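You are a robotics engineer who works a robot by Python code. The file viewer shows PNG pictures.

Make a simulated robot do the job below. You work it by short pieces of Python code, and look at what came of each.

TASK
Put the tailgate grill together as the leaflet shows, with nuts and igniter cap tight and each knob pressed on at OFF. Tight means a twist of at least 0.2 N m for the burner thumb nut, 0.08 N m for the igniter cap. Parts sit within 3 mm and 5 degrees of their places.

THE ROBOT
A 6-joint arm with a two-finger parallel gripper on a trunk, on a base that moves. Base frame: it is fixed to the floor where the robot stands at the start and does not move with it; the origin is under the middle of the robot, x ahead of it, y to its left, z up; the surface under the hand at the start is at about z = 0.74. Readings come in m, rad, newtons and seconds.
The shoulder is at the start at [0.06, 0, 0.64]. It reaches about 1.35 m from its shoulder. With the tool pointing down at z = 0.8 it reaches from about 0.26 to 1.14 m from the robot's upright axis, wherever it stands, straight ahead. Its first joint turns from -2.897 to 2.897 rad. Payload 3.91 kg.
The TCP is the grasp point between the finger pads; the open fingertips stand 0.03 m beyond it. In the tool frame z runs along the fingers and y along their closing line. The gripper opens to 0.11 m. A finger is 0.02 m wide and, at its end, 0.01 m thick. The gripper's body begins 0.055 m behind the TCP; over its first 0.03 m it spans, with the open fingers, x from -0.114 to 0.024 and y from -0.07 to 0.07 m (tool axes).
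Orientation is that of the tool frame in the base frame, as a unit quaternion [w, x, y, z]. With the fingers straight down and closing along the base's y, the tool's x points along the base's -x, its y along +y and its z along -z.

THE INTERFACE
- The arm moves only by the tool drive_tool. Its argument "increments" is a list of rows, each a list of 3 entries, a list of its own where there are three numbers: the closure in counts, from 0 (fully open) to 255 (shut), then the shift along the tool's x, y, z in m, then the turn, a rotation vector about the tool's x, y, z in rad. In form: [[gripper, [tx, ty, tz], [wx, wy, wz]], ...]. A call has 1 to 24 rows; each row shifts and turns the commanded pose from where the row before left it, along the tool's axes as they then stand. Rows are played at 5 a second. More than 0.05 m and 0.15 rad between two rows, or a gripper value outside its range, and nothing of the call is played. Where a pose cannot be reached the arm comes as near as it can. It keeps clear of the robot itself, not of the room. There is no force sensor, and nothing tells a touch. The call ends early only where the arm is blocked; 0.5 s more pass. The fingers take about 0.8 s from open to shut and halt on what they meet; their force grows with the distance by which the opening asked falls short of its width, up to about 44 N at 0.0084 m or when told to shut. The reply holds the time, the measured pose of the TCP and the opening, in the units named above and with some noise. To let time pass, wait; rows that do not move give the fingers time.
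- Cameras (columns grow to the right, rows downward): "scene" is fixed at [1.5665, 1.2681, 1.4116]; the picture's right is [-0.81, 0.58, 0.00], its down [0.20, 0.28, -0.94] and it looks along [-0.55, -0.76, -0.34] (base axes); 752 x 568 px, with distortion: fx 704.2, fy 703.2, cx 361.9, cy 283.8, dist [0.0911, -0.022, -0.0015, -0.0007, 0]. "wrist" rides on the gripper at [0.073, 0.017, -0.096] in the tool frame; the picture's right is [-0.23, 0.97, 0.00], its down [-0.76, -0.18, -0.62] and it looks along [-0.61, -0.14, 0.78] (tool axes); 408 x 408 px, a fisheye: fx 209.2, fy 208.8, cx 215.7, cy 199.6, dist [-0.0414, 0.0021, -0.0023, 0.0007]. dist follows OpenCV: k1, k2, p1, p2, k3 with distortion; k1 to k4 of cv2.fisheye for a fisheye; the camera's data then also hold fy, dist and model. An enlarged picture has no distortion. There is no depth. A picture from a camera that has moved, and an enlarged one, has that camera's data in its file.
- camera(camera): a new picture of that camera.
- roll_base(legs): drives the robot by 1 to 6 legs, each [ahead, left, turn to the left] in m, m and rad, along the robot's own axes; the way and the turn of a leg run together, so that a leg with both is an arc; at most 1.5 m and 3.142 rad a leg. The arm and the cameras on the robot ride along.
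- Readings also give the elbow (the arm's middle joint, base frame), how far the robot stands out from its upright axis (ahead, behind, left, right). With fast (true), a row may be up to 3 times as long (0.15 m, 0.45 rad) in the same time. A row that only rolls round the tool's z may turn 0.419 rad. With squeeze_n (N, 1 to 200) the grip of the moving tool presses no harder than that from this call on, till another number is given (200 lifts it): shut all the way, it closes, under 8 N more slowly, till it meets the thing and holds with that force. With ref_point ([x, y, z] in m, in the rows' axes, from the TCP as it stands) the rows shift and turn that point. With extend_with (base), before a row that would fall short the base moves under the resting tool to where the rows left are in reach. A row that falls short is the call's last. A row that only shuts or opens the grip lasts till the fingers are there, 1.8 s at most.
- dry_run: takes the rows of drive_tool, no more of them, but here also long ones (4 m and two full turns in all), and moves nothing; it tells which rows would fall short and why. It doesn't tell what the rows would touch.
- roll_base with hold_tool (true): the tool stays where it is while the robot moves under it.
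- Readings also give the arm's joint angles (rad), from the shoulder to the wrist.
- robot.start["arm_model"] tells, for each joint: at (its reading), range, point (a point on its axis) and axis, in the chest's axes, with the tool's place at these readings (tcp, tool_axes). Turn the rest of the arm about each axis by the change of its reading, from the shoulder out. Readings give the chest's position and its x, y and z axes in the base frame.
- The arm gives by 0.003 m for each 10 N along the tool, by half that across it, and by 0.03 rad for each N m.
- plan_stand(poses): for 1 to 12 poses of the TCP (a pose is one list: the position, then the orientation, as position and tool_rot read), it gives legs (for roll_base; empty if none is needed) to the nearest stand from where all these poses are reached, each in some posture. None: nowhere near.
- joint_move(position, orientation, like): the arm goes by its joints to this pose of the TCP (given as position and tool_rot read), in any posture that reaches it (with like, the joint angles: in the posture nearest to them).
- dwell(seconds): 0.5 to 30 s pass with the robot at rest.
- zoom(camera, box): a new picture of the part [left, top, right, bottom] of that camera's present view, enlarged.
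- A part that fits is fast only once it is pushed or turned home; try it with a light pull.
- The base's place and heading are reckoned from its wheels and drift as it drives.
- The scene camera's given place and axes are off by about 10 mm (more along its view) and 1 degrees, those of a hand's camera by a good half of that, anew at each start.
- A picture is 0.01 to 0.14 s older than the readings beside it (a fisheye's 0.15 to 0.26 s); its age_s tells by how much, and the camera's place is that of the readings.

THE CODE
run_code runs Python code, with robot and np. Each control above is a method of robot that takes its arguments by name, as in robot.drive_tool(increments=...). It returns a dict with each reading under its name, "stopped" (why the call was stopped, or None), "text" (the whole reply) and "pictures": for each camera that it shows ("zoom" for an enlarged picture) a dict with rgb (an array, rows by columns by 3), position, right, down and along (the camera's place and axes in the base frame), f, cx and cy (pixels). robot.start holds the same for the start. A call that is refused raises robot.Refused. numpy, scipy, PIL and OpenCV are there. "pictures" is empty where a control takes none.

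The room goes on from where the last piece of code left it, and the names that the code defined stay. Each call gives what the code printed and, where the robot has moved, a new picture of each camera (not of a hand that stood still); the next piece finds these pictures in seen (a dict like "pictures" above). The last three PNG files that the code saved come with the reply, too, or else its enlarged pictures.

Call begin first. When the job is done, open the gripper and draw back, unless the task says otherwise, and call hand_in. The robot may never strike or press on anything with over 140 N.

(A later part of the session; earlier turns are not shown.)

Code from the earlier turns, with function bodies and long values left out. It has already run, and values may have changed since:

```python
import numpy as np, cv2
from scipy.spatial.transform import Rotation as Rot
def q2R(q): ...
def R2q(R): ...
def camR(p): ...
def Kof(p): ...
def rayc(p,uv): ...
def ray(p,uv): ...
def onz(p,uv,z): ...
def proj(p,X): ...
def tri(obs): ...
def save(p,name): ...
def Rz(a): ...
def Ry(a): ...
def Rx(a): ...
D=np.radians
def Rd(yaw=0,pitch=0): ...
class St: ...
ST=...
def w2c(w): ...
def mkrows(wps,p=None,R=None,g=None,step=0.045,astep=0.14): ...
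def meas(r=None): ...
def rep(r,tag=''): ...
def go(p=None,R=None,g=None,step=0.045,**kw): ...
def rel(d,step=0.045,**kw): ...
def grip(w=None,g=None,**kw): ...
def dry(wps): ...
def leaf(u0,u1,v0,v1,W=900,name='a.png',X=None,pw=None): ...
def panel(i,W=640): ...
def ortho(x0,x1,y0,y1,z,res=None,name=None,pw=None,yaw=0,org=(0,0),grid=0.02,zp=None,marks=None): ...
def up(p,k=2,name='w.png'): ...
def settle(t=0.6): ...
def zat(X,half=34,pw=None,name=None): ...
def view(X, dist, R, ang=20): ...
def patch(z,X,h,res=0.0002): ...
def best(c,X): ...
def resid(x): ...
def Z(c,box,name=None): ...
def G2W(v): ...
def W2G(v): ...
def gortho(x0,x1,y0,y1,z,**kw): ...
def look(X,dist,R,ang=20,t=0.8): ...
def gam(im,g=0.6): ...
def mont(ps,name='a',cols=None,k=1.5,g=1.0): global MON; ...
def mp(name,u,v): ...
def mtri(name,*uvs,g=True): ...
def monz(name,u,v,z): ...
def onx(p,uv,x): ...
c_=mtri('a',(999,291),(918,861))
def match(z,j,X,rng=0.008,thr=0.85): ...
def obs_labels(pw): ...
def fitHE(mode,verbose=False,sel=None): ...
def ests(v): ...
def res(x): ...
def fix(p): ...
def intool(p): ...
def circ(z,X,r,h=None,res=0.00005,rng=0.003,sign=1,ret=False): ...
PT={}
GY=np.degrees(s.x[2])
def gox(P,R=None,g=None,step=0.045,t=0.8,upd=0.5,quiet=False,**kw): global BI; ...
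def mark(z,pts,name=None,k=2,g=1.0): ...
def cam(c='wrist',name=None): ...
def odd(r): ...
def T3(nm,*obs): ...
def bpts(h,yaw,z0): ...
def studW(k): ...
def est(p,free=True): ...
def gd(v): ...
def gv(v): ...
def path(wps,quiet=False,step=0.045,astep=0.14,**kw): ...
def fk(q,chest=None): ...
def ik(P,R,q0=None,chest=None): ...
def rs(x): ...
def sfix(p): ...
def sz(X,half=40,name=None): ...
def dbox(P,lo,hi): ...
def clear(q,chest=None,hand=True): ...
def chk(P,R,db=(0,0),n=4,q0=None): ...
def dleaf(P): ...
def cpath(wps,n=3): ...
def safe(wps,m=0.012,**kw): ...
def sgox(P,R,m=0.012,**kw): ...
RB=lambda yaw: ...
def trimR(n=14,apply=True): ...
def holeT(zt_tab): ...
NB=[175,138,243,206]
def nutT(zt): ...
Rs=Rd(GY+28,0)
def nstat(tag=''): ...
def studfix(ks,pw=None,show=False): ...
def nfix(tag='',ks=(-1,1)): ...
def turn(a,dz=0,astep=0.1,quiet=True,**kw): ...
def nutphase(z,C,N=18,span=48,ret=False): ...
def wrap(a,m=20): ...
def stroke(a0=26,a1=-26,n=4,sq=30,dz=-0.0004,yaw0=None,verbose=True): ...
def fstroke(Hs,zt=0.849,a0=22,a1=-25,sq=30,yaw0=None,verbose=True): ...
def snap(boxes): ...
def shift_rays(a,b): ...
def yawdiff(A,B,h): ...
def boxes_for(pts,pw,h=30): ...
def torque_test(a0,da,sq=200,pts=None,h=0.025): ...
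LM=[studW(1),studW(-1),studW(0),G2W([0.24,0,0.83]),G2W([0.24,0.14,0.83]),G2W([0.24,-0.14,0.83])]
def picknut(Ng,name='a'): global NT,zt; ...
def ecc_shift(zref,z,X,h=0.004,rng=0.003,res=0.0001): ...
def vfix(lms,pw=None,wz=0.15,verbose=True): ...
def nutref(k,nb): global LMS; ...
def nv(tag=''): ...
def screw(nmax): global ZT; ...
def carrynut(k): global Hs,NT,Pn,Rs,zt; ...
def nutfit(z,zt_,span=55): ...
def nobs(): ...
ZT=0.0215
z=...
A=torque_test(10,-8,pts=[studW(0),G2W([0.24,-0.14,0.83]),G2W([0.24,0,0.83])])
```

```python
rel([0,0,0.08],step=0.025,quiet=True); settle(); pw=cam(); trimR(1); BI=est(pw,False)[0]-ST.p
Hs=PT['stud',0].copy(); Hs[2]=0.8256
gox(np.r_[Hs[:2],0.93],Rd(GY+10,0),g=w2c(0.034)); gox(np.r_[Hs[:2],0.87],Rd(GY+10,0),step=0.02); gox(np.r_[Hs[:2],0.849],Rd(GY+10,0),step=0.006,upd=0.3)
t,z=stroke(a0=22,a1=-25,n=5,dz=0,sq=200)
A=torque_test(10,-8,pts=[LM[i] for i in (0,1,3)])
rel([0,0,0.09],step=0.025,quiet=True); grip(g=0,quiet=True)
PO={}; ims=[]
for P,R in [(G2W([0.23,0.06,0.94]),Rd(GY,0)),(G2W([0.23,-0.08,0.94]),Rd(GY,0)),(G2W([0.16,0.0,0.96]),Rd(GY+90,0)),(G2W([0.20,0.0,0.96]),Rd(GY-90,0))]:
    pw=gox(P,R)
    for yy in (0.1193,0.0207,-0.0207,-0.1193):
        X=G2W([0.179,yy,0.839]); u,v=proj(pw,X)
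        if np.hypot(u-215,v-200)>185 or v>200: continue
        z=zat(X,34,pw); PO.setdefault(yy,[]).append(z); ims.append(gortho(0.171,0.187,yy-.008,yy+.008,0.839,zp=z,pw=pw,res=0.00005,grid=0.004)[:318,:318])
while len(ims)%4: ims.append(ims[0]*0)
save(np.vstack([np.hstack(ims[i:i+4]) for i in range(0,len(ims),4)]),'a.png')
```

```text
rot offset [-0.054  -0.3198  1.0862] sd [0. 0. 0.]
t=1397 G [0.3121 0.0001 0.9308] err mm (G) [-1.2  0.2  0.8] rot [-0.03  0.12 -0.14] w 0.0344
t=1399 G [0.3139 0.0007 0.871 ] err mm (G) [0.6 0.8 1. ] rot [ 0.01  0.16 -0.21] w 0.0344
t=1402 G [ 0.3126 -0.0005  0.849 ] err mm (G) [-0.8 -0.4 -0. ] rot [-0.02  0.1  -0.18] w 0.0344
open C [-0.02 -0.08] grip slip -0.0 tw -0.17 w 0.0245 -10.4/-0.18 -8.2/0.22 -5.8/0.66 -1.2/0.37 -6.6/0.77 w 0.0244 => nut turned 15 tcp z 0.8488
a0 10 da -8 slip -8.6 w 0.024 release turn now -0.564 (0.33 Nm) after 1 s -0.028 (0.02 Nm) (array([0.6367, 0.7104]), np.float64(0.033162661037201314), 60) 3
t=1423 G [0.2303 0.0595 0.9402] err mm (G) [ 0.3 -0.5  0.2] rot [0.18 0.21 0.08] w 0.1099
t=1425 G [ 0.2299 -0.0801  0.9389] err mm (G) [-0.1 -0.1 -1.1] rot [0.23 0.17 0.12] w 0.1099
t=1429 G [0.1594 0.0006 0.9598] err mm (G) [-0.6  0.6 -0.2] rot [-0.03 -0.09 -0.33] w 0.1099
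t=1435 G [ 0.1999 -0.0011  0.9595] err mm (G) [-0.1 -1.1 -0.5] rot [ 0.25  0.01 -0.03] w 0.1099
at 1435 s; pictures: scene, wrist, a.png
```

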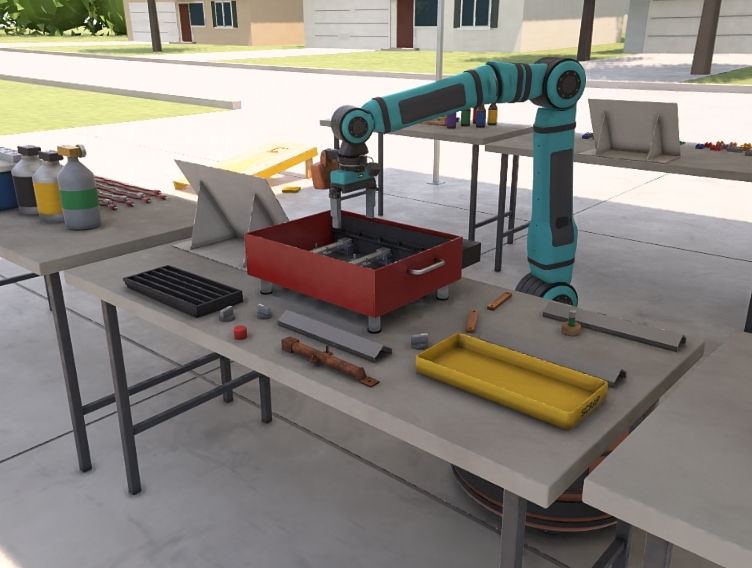

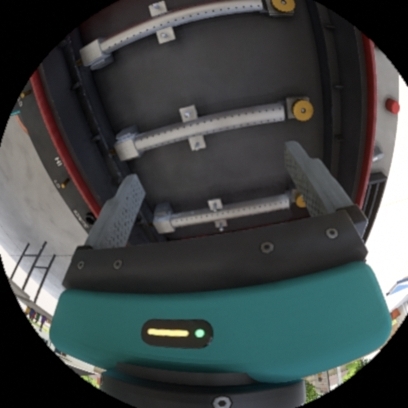

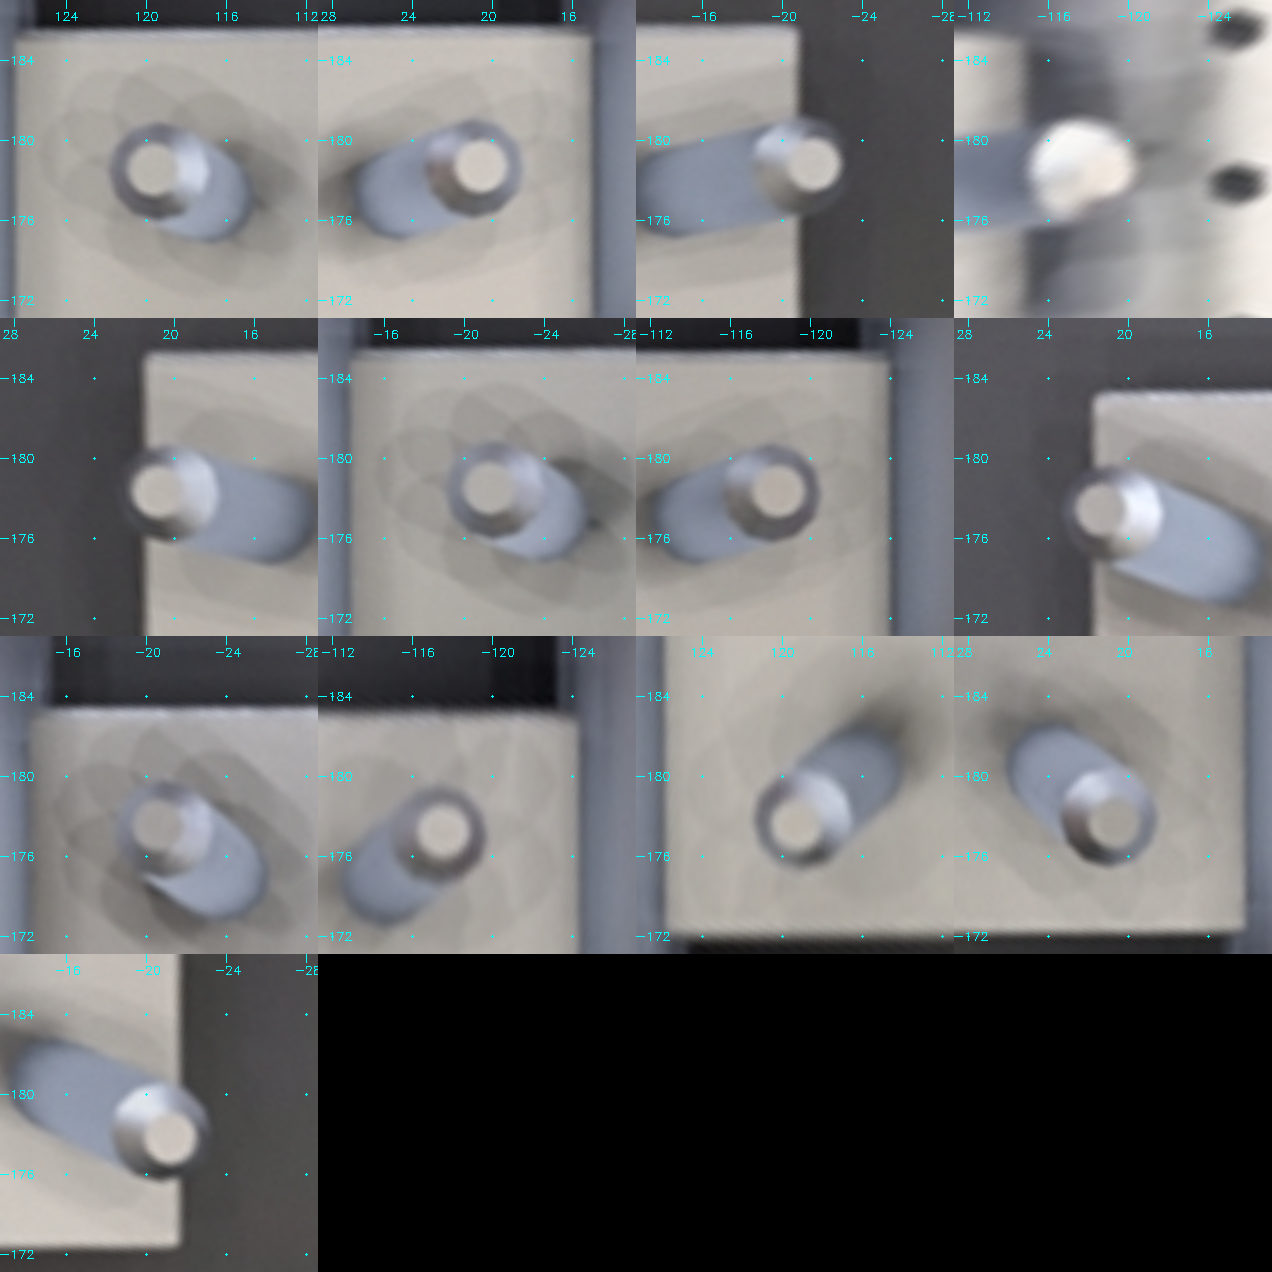

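```python
PIN={1:(G2W([0.1780,0.1195,0.839]),G2W([0.1781,0.0208,0.839])),-1:(G2W([0.1781,-0.0212,0.839]),G2W([0.1779,-0.1182,0.839]))}
safe([(G2W([0.2,0.1,1.0])-BI,Rd(GY-60,0)),(G2W([0.15,0.34,1.0])-BI,Rd(GY-60,0))],quiet=True)
zs=[]
for P,R in [(G2W([0.17,0.36,0.88]),Rd(GY+25,0)),(G2W([0.13,0.34,0.88]),Rd(GY-90,0))]:
    safe([(np.r_[P[:2],0.95]-BI,R)],quiet=True); pw=sgox(P,R)
    for X in [(0.112,0.302),(0.20,0.35)]: zs.append(zat(G2W([*X,0.748]),34,pw))
mont(zs,'a',k=1.4)
```

```text
clearance [(0.125, 'body/box'), (0.128, 'neck/box'), (0.151, 'upper/table')] q [-0.39 -0.21  0.    1.91  0.    1.44  1.2 ]
clearance [(0.132, 'body/box'), (0.163, 'upper/table'), (0.166, 'neck/box')] q [-0.42 -0.17  0.    1.97  0.    1.35 -0.25]
clearance [(0.087, 'body/box'), (0.123, 'neck/box'), (0.135, 'cam/box')] q [-0.42 -0.14  0.    2.07  0.    1.21 -0.25]
t=1443 G [0.171  0.3604 0.8824] err mm (G) [1.  0.4 2.4] rot [-0.07  0.13 -0.22] w 0.1099
clearance [(0.082, 'body/box'), (0.125, 'neck/box'), (0.147, 'cam/box')] q [-0.39 -0.24  0.    2.03  0.    1.36  1.73]
clearance [(0.036, 'body/box'), (0.089, 'body/panel'), (0.106, 'neck/box')] q [-0.39 -0.22  0.    2.14  0.    1.22  1.73]
t=1448 G [0.1305 0.3389 0.8818] err mm (G) [ 0.5 -1.1  1.8] rot [ 0.24 -0.01 -0.18] w 0.1099
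at 1448 s; pictures: scene, wrist, a.png
```

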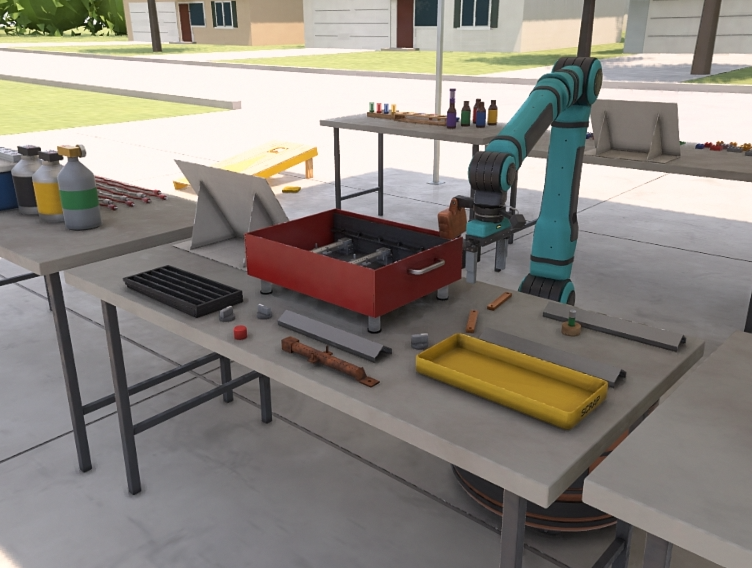

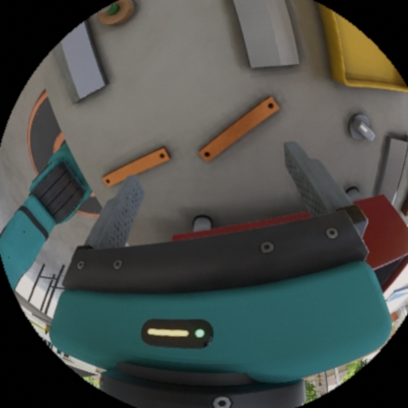

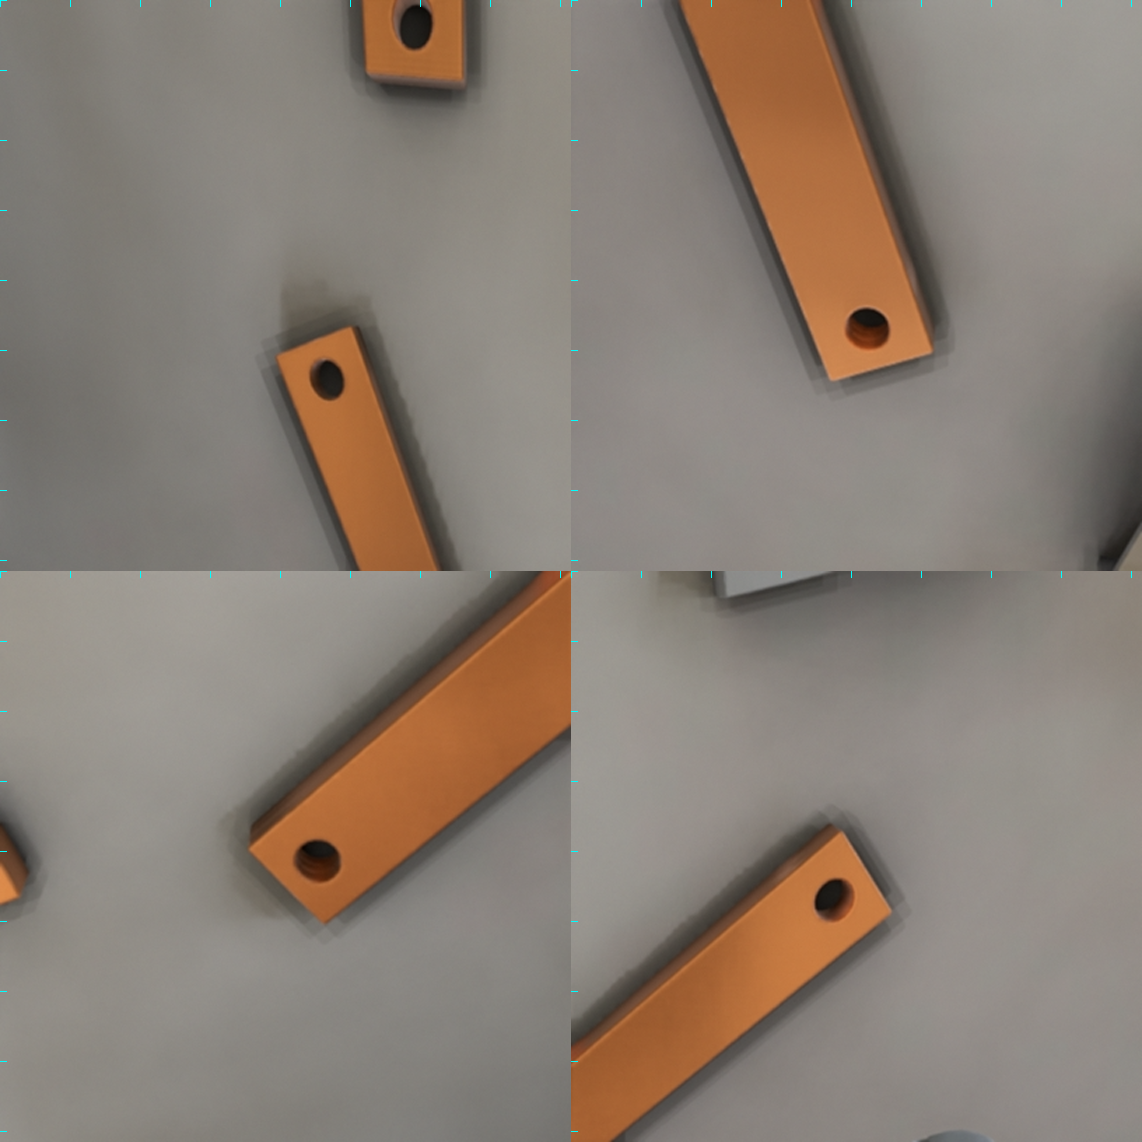

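```python
h1=mtri('a',(327,380),(317,861)); h2=mtri('a',(867,328),(834,900)); print(np.linalg.norm(h1-h2))
a=mtri('a',(277,356),(325,922)); b=mtri('a',(353,326),(249,849)); print(np.linalg.norm(a-b))
a=monz('a',846,328,h2[2]); b=monz('a',889,328,h2[2]); print(np.linalg.norm(a-b))
print(W2G(onz(pw,[(162,155),(108,180)],0.748)))
```

```text
W [0.4682 0.1318 0.7489] G [0.1166 0.3034 0.7489] [0.1, 0.1]
W [0.5418 0.1967 0.7475] G [0.203  0.3499 0.7475] [0.1, 0.1]
0.09812838482753247
W [0.469  0.1207 0.7479] G [0.1149 0.2925 0.7479] [0.1, 0.1]
W [0.4573 0.134  0.7489] G [0.1065 0.308  0.7489] [0.2, 0.2]
0.017680987913324373
W [0.5431 0.1937 0.7475] G [0.2036 0.3467 0.7475]
W [0.5402 0.2    0.7475] G [0.2022 0.3535 0.7475]
0.006913692940351657
[[ 0.0607  0.3171  0.748 ]
 [-0.0351  0.3034  0.748 ]]
at 1448 s; pictures: none, as the robot has not moved
```

```python
def stripgrasp(h1,h2,name='a'):
    global Rx_,c_
    c_=(h1+h2)/2; yw=np.degrees(np.arctan2(*(h2-h1)[[1,0]])); Rx_=Rd(yw,0); print('yaw',yw-GY)
    safe([(np.r_[ST.p[:2],0.95],None,w2c(0.032)),(np.r_[c_[:2],0.95]-BI,Rx_)],quiet=True)
    pw=sgox(np.r_[c_[:2],0.83],Rx_,step=0.03,upd=0.7); za=zat(h1,34,pw); zb=zat(h2,34,pw)
    a=circ(za,np.r_[h1[:2],0.748],0.0035,sign=-1,rng=0.004); b=circ(zb,np.r_[h2[:2],0.748],0.0035,sign=-1,rng=0.004); print(gv(a-h1),gv(b-h2),np.linalg.norm(a-b))
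    assert abs(np.linalg.norm(a-b)-0.098)<0.002
    c_=(a+b)/2; yw=np.degrees(np.arctan2(*(b-a)[[1,0]])); Rx_=Rd(yw,0)
    pw=sgox(np.r_[c_[:2],0.7725],Rx_,step=0.012); zc_=zat(c_,70,pw)
    mont([mark(za,[a],k=1),mark(zb,[b],k=1),mark(zc_,[a,b],k=1)],name,cols=3,k=1.2)
trimR(4)
stripgrasp(h1,h2)
```

```text
rot offset [ 0.0937  0.03   -0.1898] sd [0.15   0.0762 0.11  ]
yaw 28.28437287579868
clearance [(0.063, 'body/box'), (0.111, 'body/panel'), (0.121, 'neck/box')] q [-0.36 -0.19  0.    1.99  0.    1.35 -0.37]
clearance [(0.046, 'body/box'), (0.073, 'neck/box'), (0.079, 'cam/box')] q [-0.36 -0.14  0.    2.17  0.    1.12 -0.37]
t=1454 G [0.1598 0.3272 0.8311] err mm (G) [0.  0.6 1.1] rot [-0.05  0.4   0.13] w 0.0319
[ 0.46 -0.   -0.94] [0.08 0.34 0.51] 0.09794665458905197
clearance [(0.047, 'body/box'), (0.066, 'wrist/box'), (0.069, 'neck/box')] q [-0.36 -0.1   0.    2.24  0.    1.   -0.37]
t=1456 G [0.1604 0.3266 0.7719] err mm (G) [ 0.3 -0.3 -0.6] rot [-0.05  0.36 -0.2 ] w 0.0319
at 1457 s; pictures: scene, wrist, a.png
```

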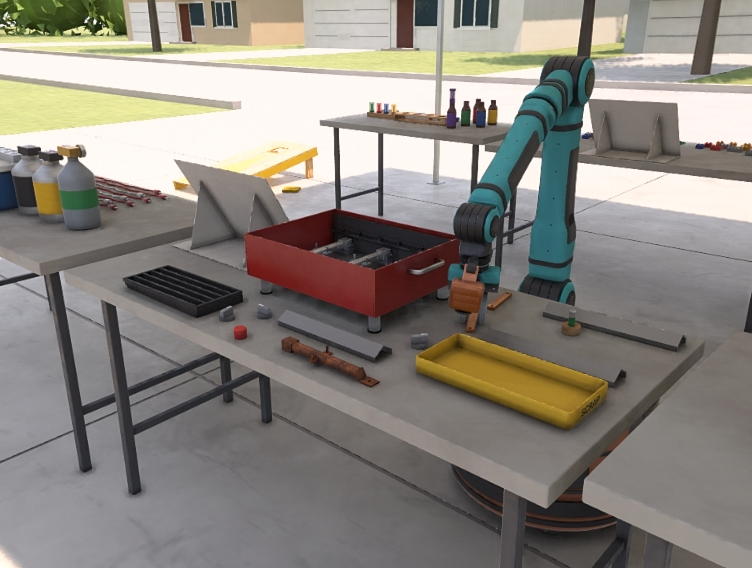

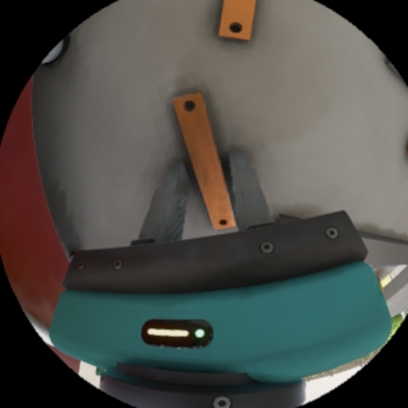

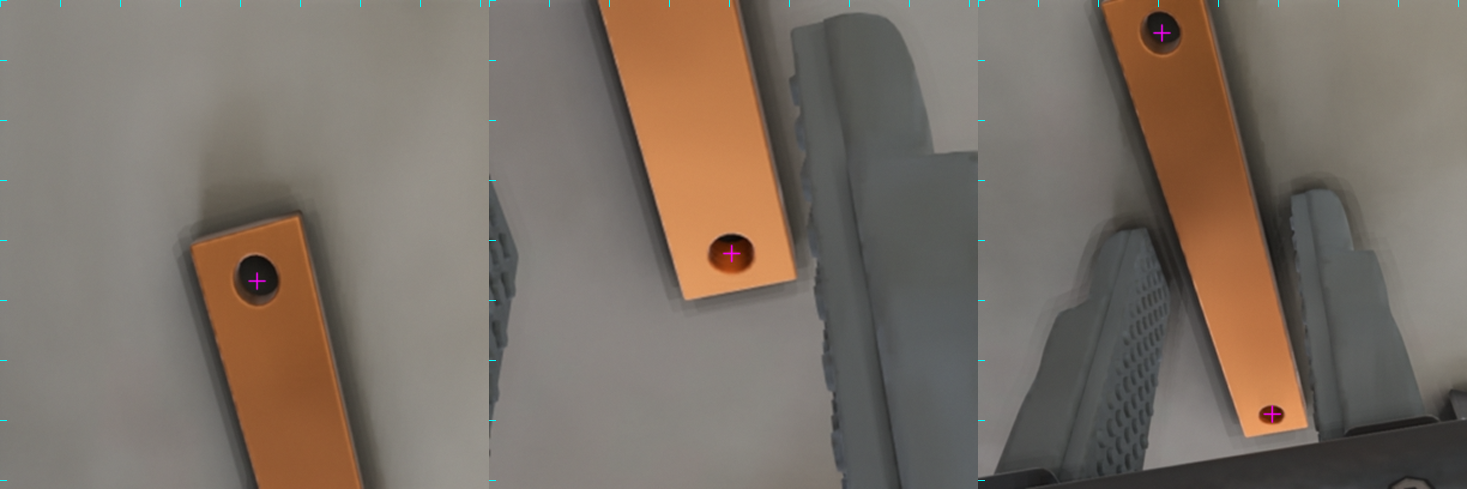

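```python
def stripcarry(k,name='a'):
    global HN,HF,Ps,Rs,pn,pf
    grip(g=255,squeeze_n=30,quiet=True); settle(); pw=cam(); zt=pw['tcp'][2]-0.748; print('w',ST.last['gripper_width'],zt)
    rel([0,0,0.03],step=0.01,quiet=True); settle(); pw=cam()
    za=intool(Z('wrist',[155,72,223,140])); zb=intool(Z('wrist',[188,186,256,254]))
    HN=circ(za,np.array([0.049,0,zt]),0.0035,sign=-1); HF=circ(zb,np.array([-0.049,0,zt]),0.0035,sign=-1,rng=0.002); print(HN,HF,np.linalg.norm(HN-HF))
    pn,pf=PIN[k]; yw=np.degrees(np.arctan2(*(pf-pn)[[1,0]])); Rs=Rd(yw,0); HF=np.array([HN[0]-0.098,-0.0003*2-HN[1],zt])
    Ps=np.r_[((pn+pf)/2-Rs@(HN+HF)/2)[:2],0.839+0.008+zt]
    safe([(np.r_[ST.p[:2],0.98],None),(np.r_[Ps[:2],0.98]-BI,Rs)],quiet=True)
    gox(Ps+[0,0,0.04],Rs,step=0.025,upd=0.7); pw=gox(Ps+[0,0,0.012],Rs,step=0.014); pw=gox(Ps+[0,0,0.003],Rs,step=0.005,upd=0.3)
    zc_=Z('wrist',[155,72,223,140]); zd=Z('wrist',[188,186,256,254])
    mont([mark(za,[HN],k=1),mark(zb,[HF],k=1),mark(zc_,[pn,pw['tcp']+pw['R']@HN],k=1),mark(zd,[pf],k=1)],name,k=1.5,g=.8); return zc_,pw
z,pw=stripcarry(1)
```

```text
w 0.0169 0.024073994054873316
[0.0485 0.     0.0241] [-0.0502 -0.0002  0.0241] 0.0986502027367405
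clearance [(0.047, 'body/box'), (0.072, 'neck/box'), (0.078, 'cam/box')] q [ 0.15 -0.11  0.    1.86 -0.    1.4   1.19]
t=1468 G [0.1792 0.0705 0.9093] err mm (G) [ 0.8 -0.2 -1.8] rot [-0.04  0.47  0.26] w 0.0169
t=1470 G [0.1777 0.0711 0.8834] err mm (G) [-0.7  0.4  0.3] rot [-0.02  0.43  0.23] w 0.0169
t=1471 G [0.1775 0.0717 0.8737] err mm (G) [-0.8  1.  -0.4] rot [-0.04  0.5   0.23] w 0.0169
at 1471 s; pictures: scene, wrist, a.png
```

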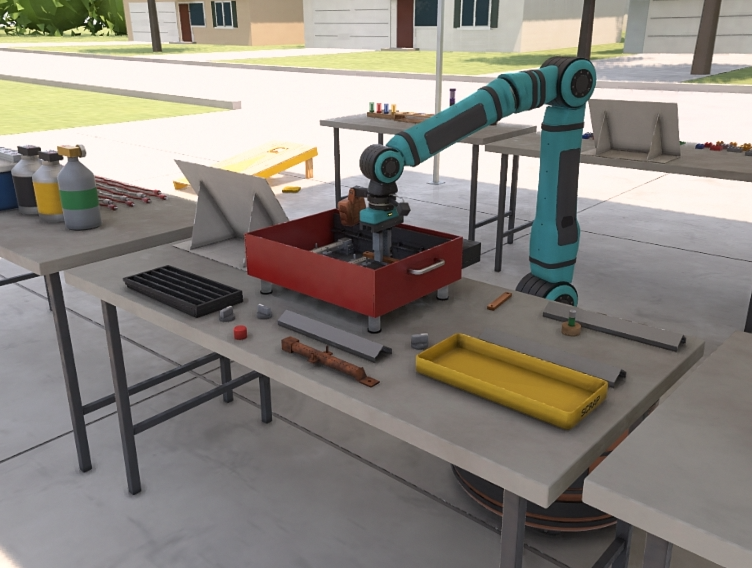

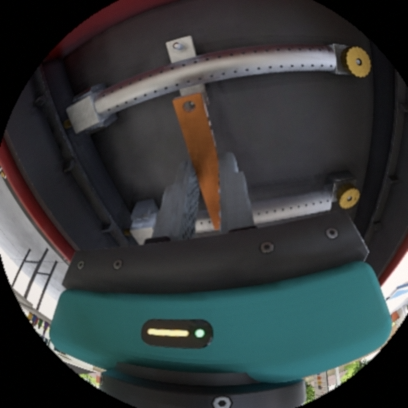

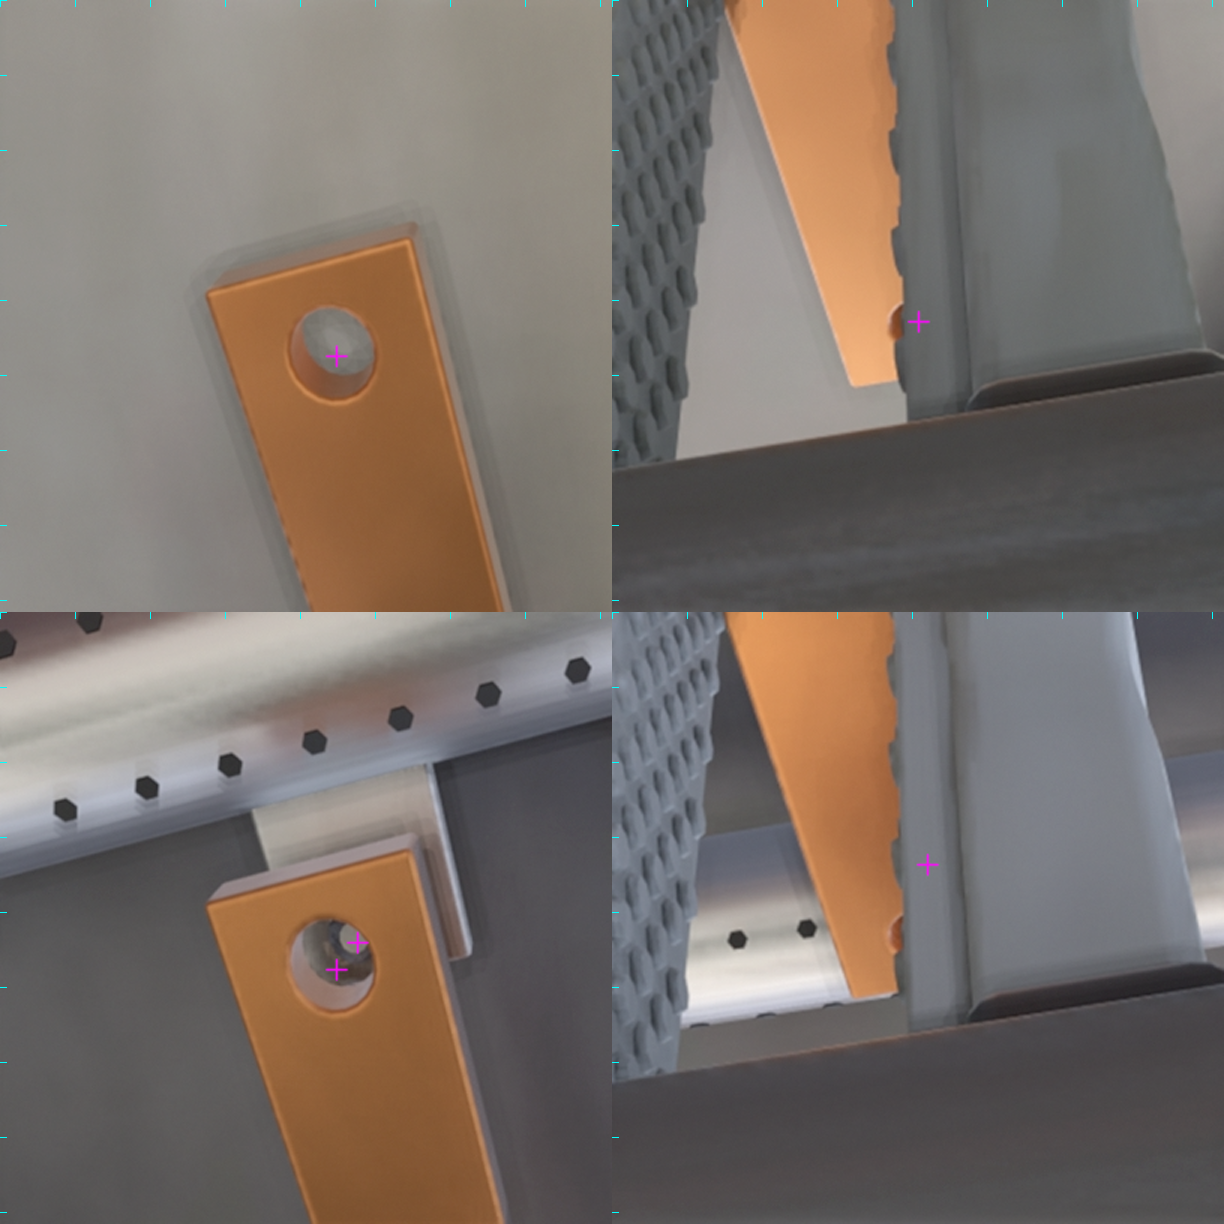

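```python
HN=onz(intool(MON['a'][0][0]) if False else intool(z),(333/1.5-.5,354/1.5-.5),HN[2]); print(HN)
S_=onz(z,(353/1.5-.5,326/1.5-.5),0.839); Hh=pw['tcp']+pw['R']@HN; d=S_-Hh; print(gv(d))
trimR(3)
zs=[]
go(ST.p+[d[0],d[1],0]+gd([0.0002,-0.0003,0]),Rs,quiet=True); 
for dz in (-0.006,-0.006):
    rel([0,0,dz],step=0.002,quiet=True); settle(); pw=cam(); q=est(pw,False)[0]; print('lag',gv(q-ST.p-BI),'underside %.4f'%(q[2]-HN[2]-0.008)); zs+=[Z('wrist',[155,72,223,140]),Z('wrist',[188,186,256,254])]
mont(zs,'a',k=1.2,g=.8)
```

```text
[ 0.0487 -0.0002  0.0241]
[  0.53  -0.07 -10.68]
rot offset [-0.1362  0.446   0.2377] sd [0.0128 0.025  0.0165]
lag [ 0.52  0.29 -0.53] underside 0.8353
lag [0.1  0.04 1.48] underside 0.8314
at 1475 s; pictures: scene, wrist, a.png
```

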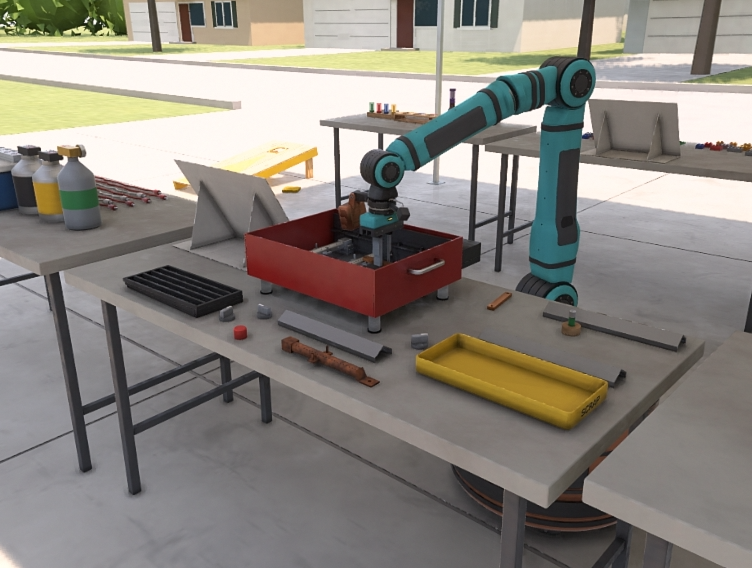

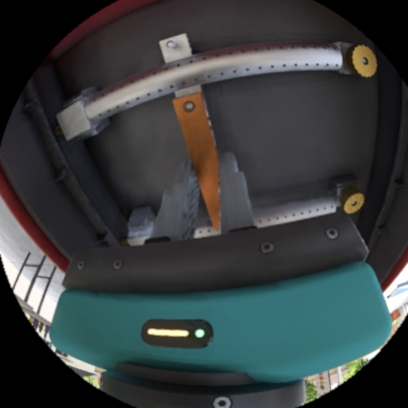

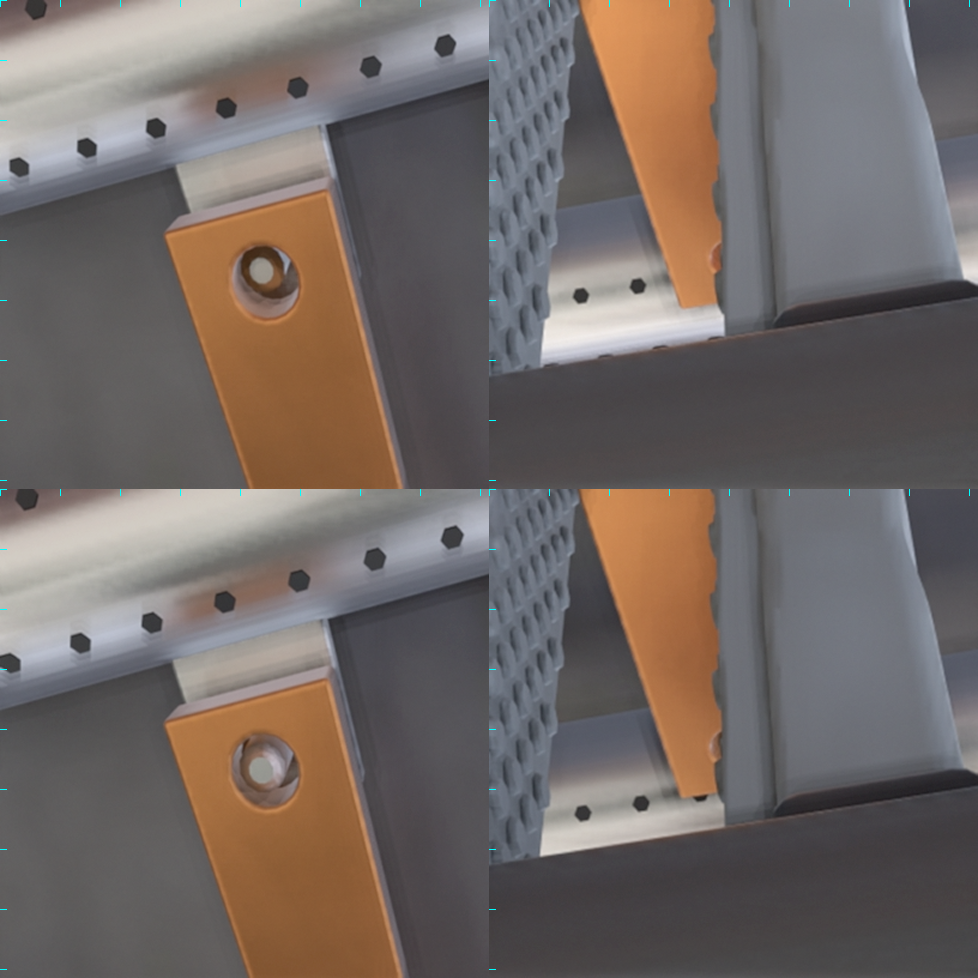

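```python
rel([0,0,-0.005],step=0.002,quiet=True); settle(); pw=cam(); q=est(pw,False)[0]; print('lag',gv(q-ST.p-BI),'underside %.4f'%(q[2]-HN[2]-0.008)); zs=[Z('wrist',[155,72,223,140])]
grip(0.034,quiet=True); settle(); zs+=[Z('wrist',[155,72,223,140]),Z('wrist',[188,186,256,254])]
rel([0,0,0.11],step=0.025,quiet=True); settle(); zs.append(sz(G2W([0.178,0.05,0.83]),18))
mont(zs,'a',k=1.2,g=.8)
```

```text
lag [ 0.49 -0.51  0.24] underside 0.8251
at 1480 s; pictures: scene, wrist, a.png
```

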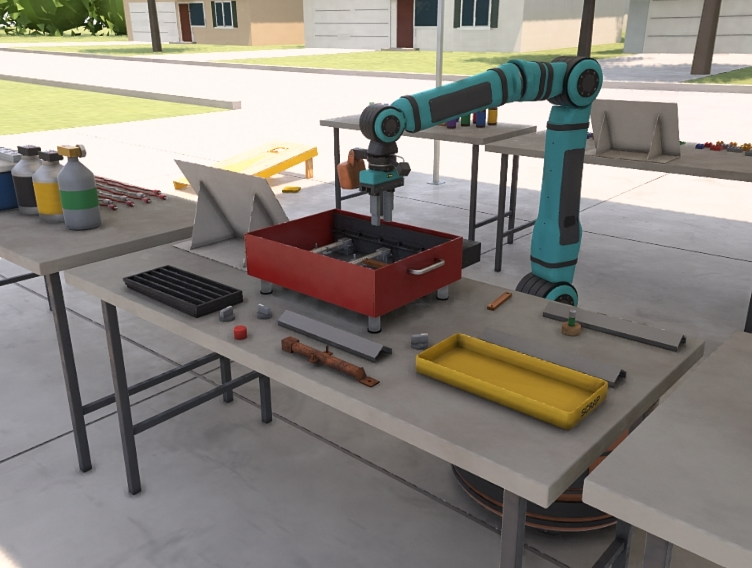

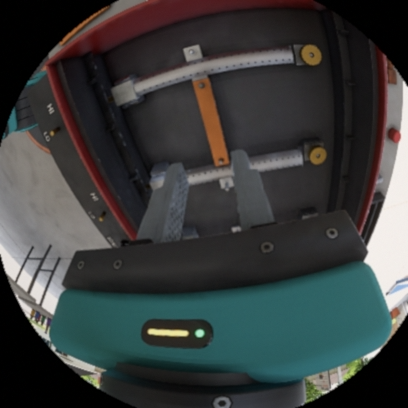

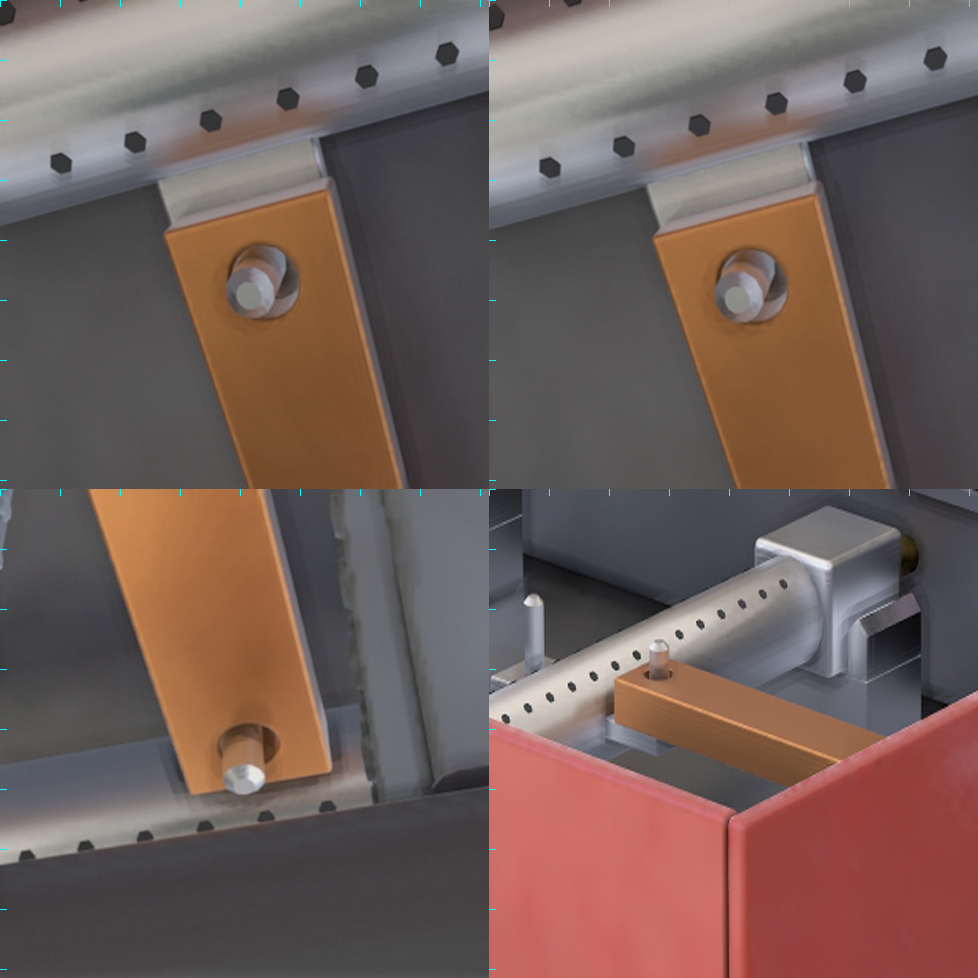

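```python
safe([(G2W([0.15,0.2,1.0])-BI,Rd(GY-45,0))],quiet=True)
stripgrasp(G2W([-0.0351,0.3034,0.748]),G2W([0.0607,0.3171,0.748]))
```

```text
clearance [(0.127, 'body/box'), (0.13, 'neck/box'), (0.157, 'cam/box')] q [-0.09 -0.22  0.    1.92 -0.    1.44  0.64]
yaw 8.138475257722453
clearance [(0.108, 'body/box'), (0.115, 'neck/box'), (0.141, 'body/panel')] q [-0.36 -0.46  0.    2.18  0.    1.42 -0.01]
clearance [(0.037, 'body/panel'), (0.038, 'body/box'), (0.06, 'neck/box')] q [-0.36 -0.41  0.    2.38  0.    1.18 -0.01]
t=1486 G [0.0124 0.3108 0.8299] err mm (G) [-0.4  0.6 -0.1] rot [-0.13 -0.24 -0.21] w 0.0320
[-0.86 -1.49  0.  ] [ 0.59 -0.34  0.  ] 0.09837651987182164
clearance [(0.03, 'body/panel'), (0.038, 'body/box'), (0.052, 'neck/panel')] q [-0.36 -0.36  0.    2.46  0.    1.05 -0.02]
t=1488 G [0.014  0.3106 0.7719] err mm (G) [ 1.4  1.3 -0.6] rot [-0.14 -0.18 -0.25] w 0.0320
at 1488 s; pictures: scene, wrist, a.png
```

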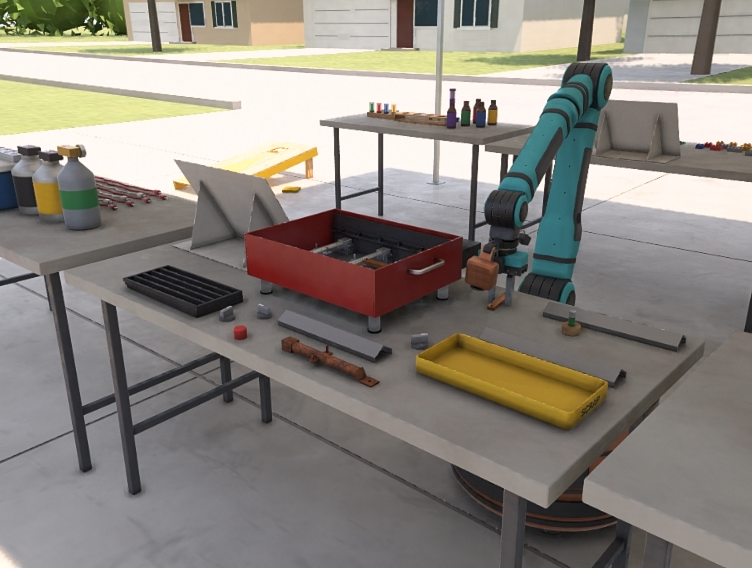

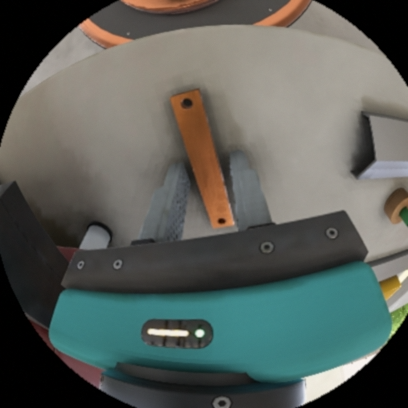

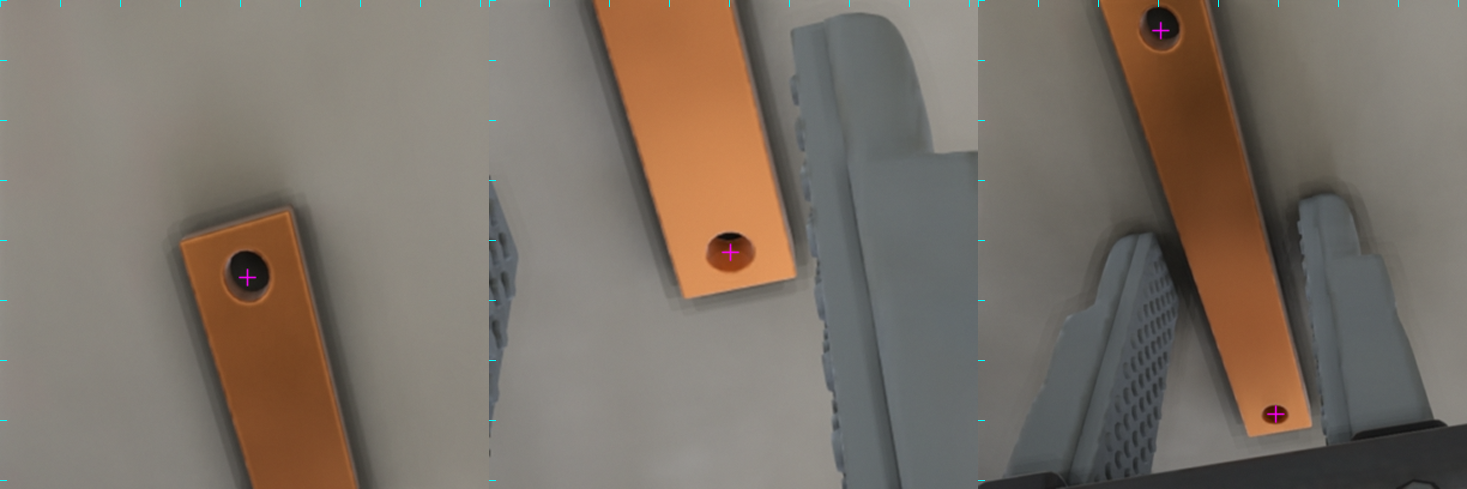

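```python
z,pw=stripcarry(-1)
```

```text
w 0.0169 0.024037843133421388
[ 0.0505 -0.0007  0.024 ] [-0.0481 -0.0002  0.024 ] 0.09855126838351701
clearance [(0.036, 'body/panel'), (0.038, 'body/box'), (0.059, 'neck/box')] q [ 0.37  0.01  0.    1.74 -0.    1.4   0.97]
t=1498 G [ 0.1784 -0.0721  0.9104] err mm (G) [ 0.1 -0.9 -0.6] rot [ 0.07  0.03 -0.19] w 0.0169
t=1499 G [ 0.177  -0.0718  0.8831] err mm (G) [-1.3 -0.6  0.1] rot [ 0.05 -0.04 -0.18] w 0.0169
t=1501 G [ 0.1787 -0.0716  0.8738] err mm (G) [ 0.4 -0.4 -0.2] rot [ 0.06  0.02 -0.19] w 0.0169
at 1501 s; pictures: scene, wrist, a.png
```

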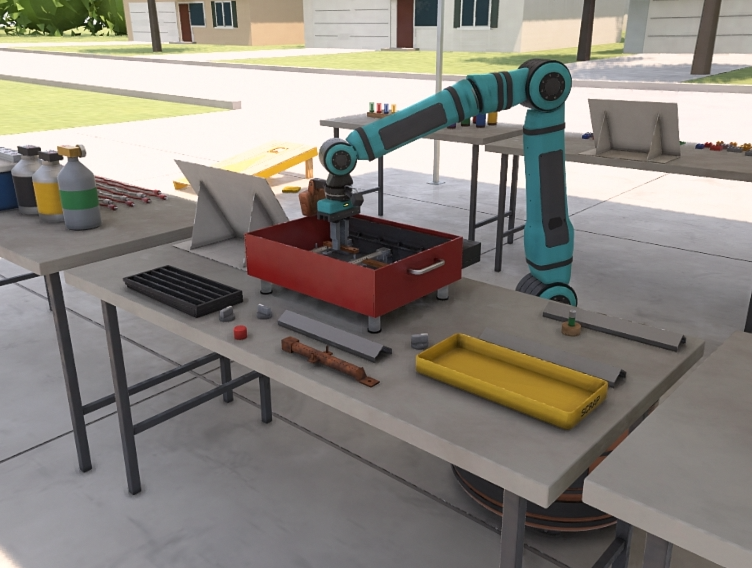

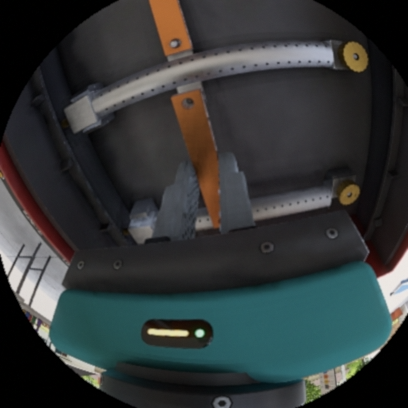

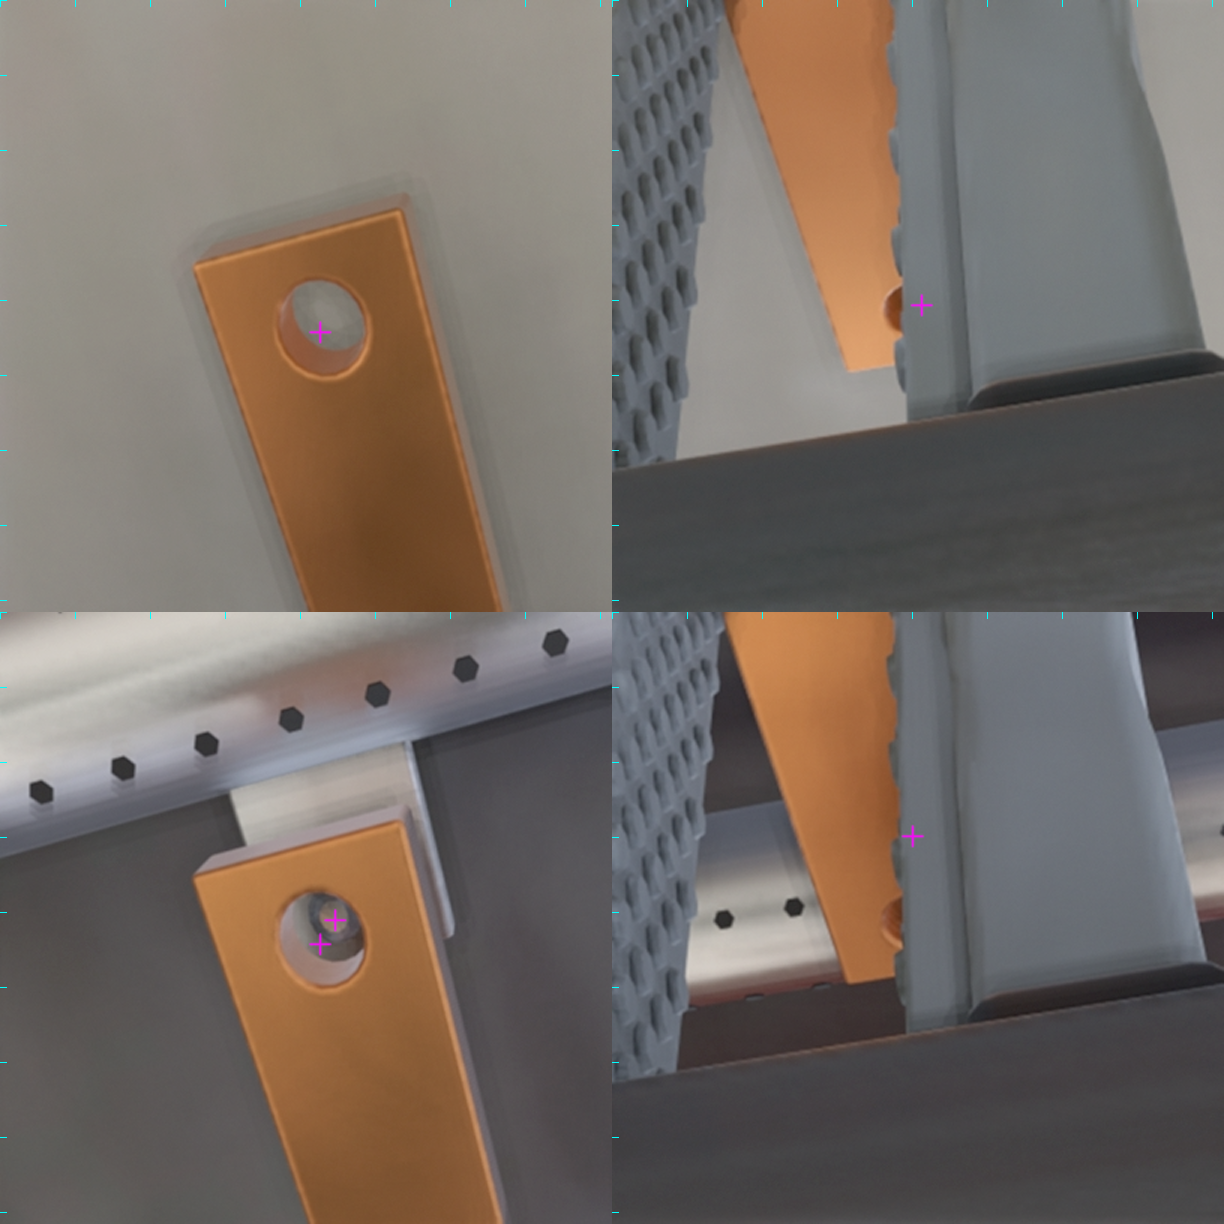

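```python
HN=onz(intool(z),(323/1.5-.5,328/1.5-.5),HN[2]); print(HN)
S_=onz(z,(333/1.5-.5,(916-612)/1.5-.5),0.839); Hh=pw['tcp']+pw['R']@HN; d=S_-Hh+gd([0,0.0005,0]); print(gv(d))
zs=[]
go(ST.p+[d[0],d[1],0],Rz(D(0.15))@Rs,quiet=True)
for dz in (-0.006,-0.006):
    rel([0,0,dz],step=0.002,quiet=True); settle(); pw=cam(); q=est(pw,False)[0]; print('lag',gv(q-ST.p-BI),'underside %.4f'%(q[2]-HN[2]-0.008)); zs+=[Z('wrist',[155,72,223,140]),Z('wrist',[188,186,256,254])]
mont(zs,'a',k=1.2,g=.8)
```

```text
[ 0.0508 -0.0004  0.024 ]
[ -0.34   0.3  -10.91]
lag [-0.19 -0.61  0.24] underside 0.8362
lag [-0.29 -1.05 -0.83] underside 0.8291
at 1505 s; pictures: scene, wrist, a.png
```

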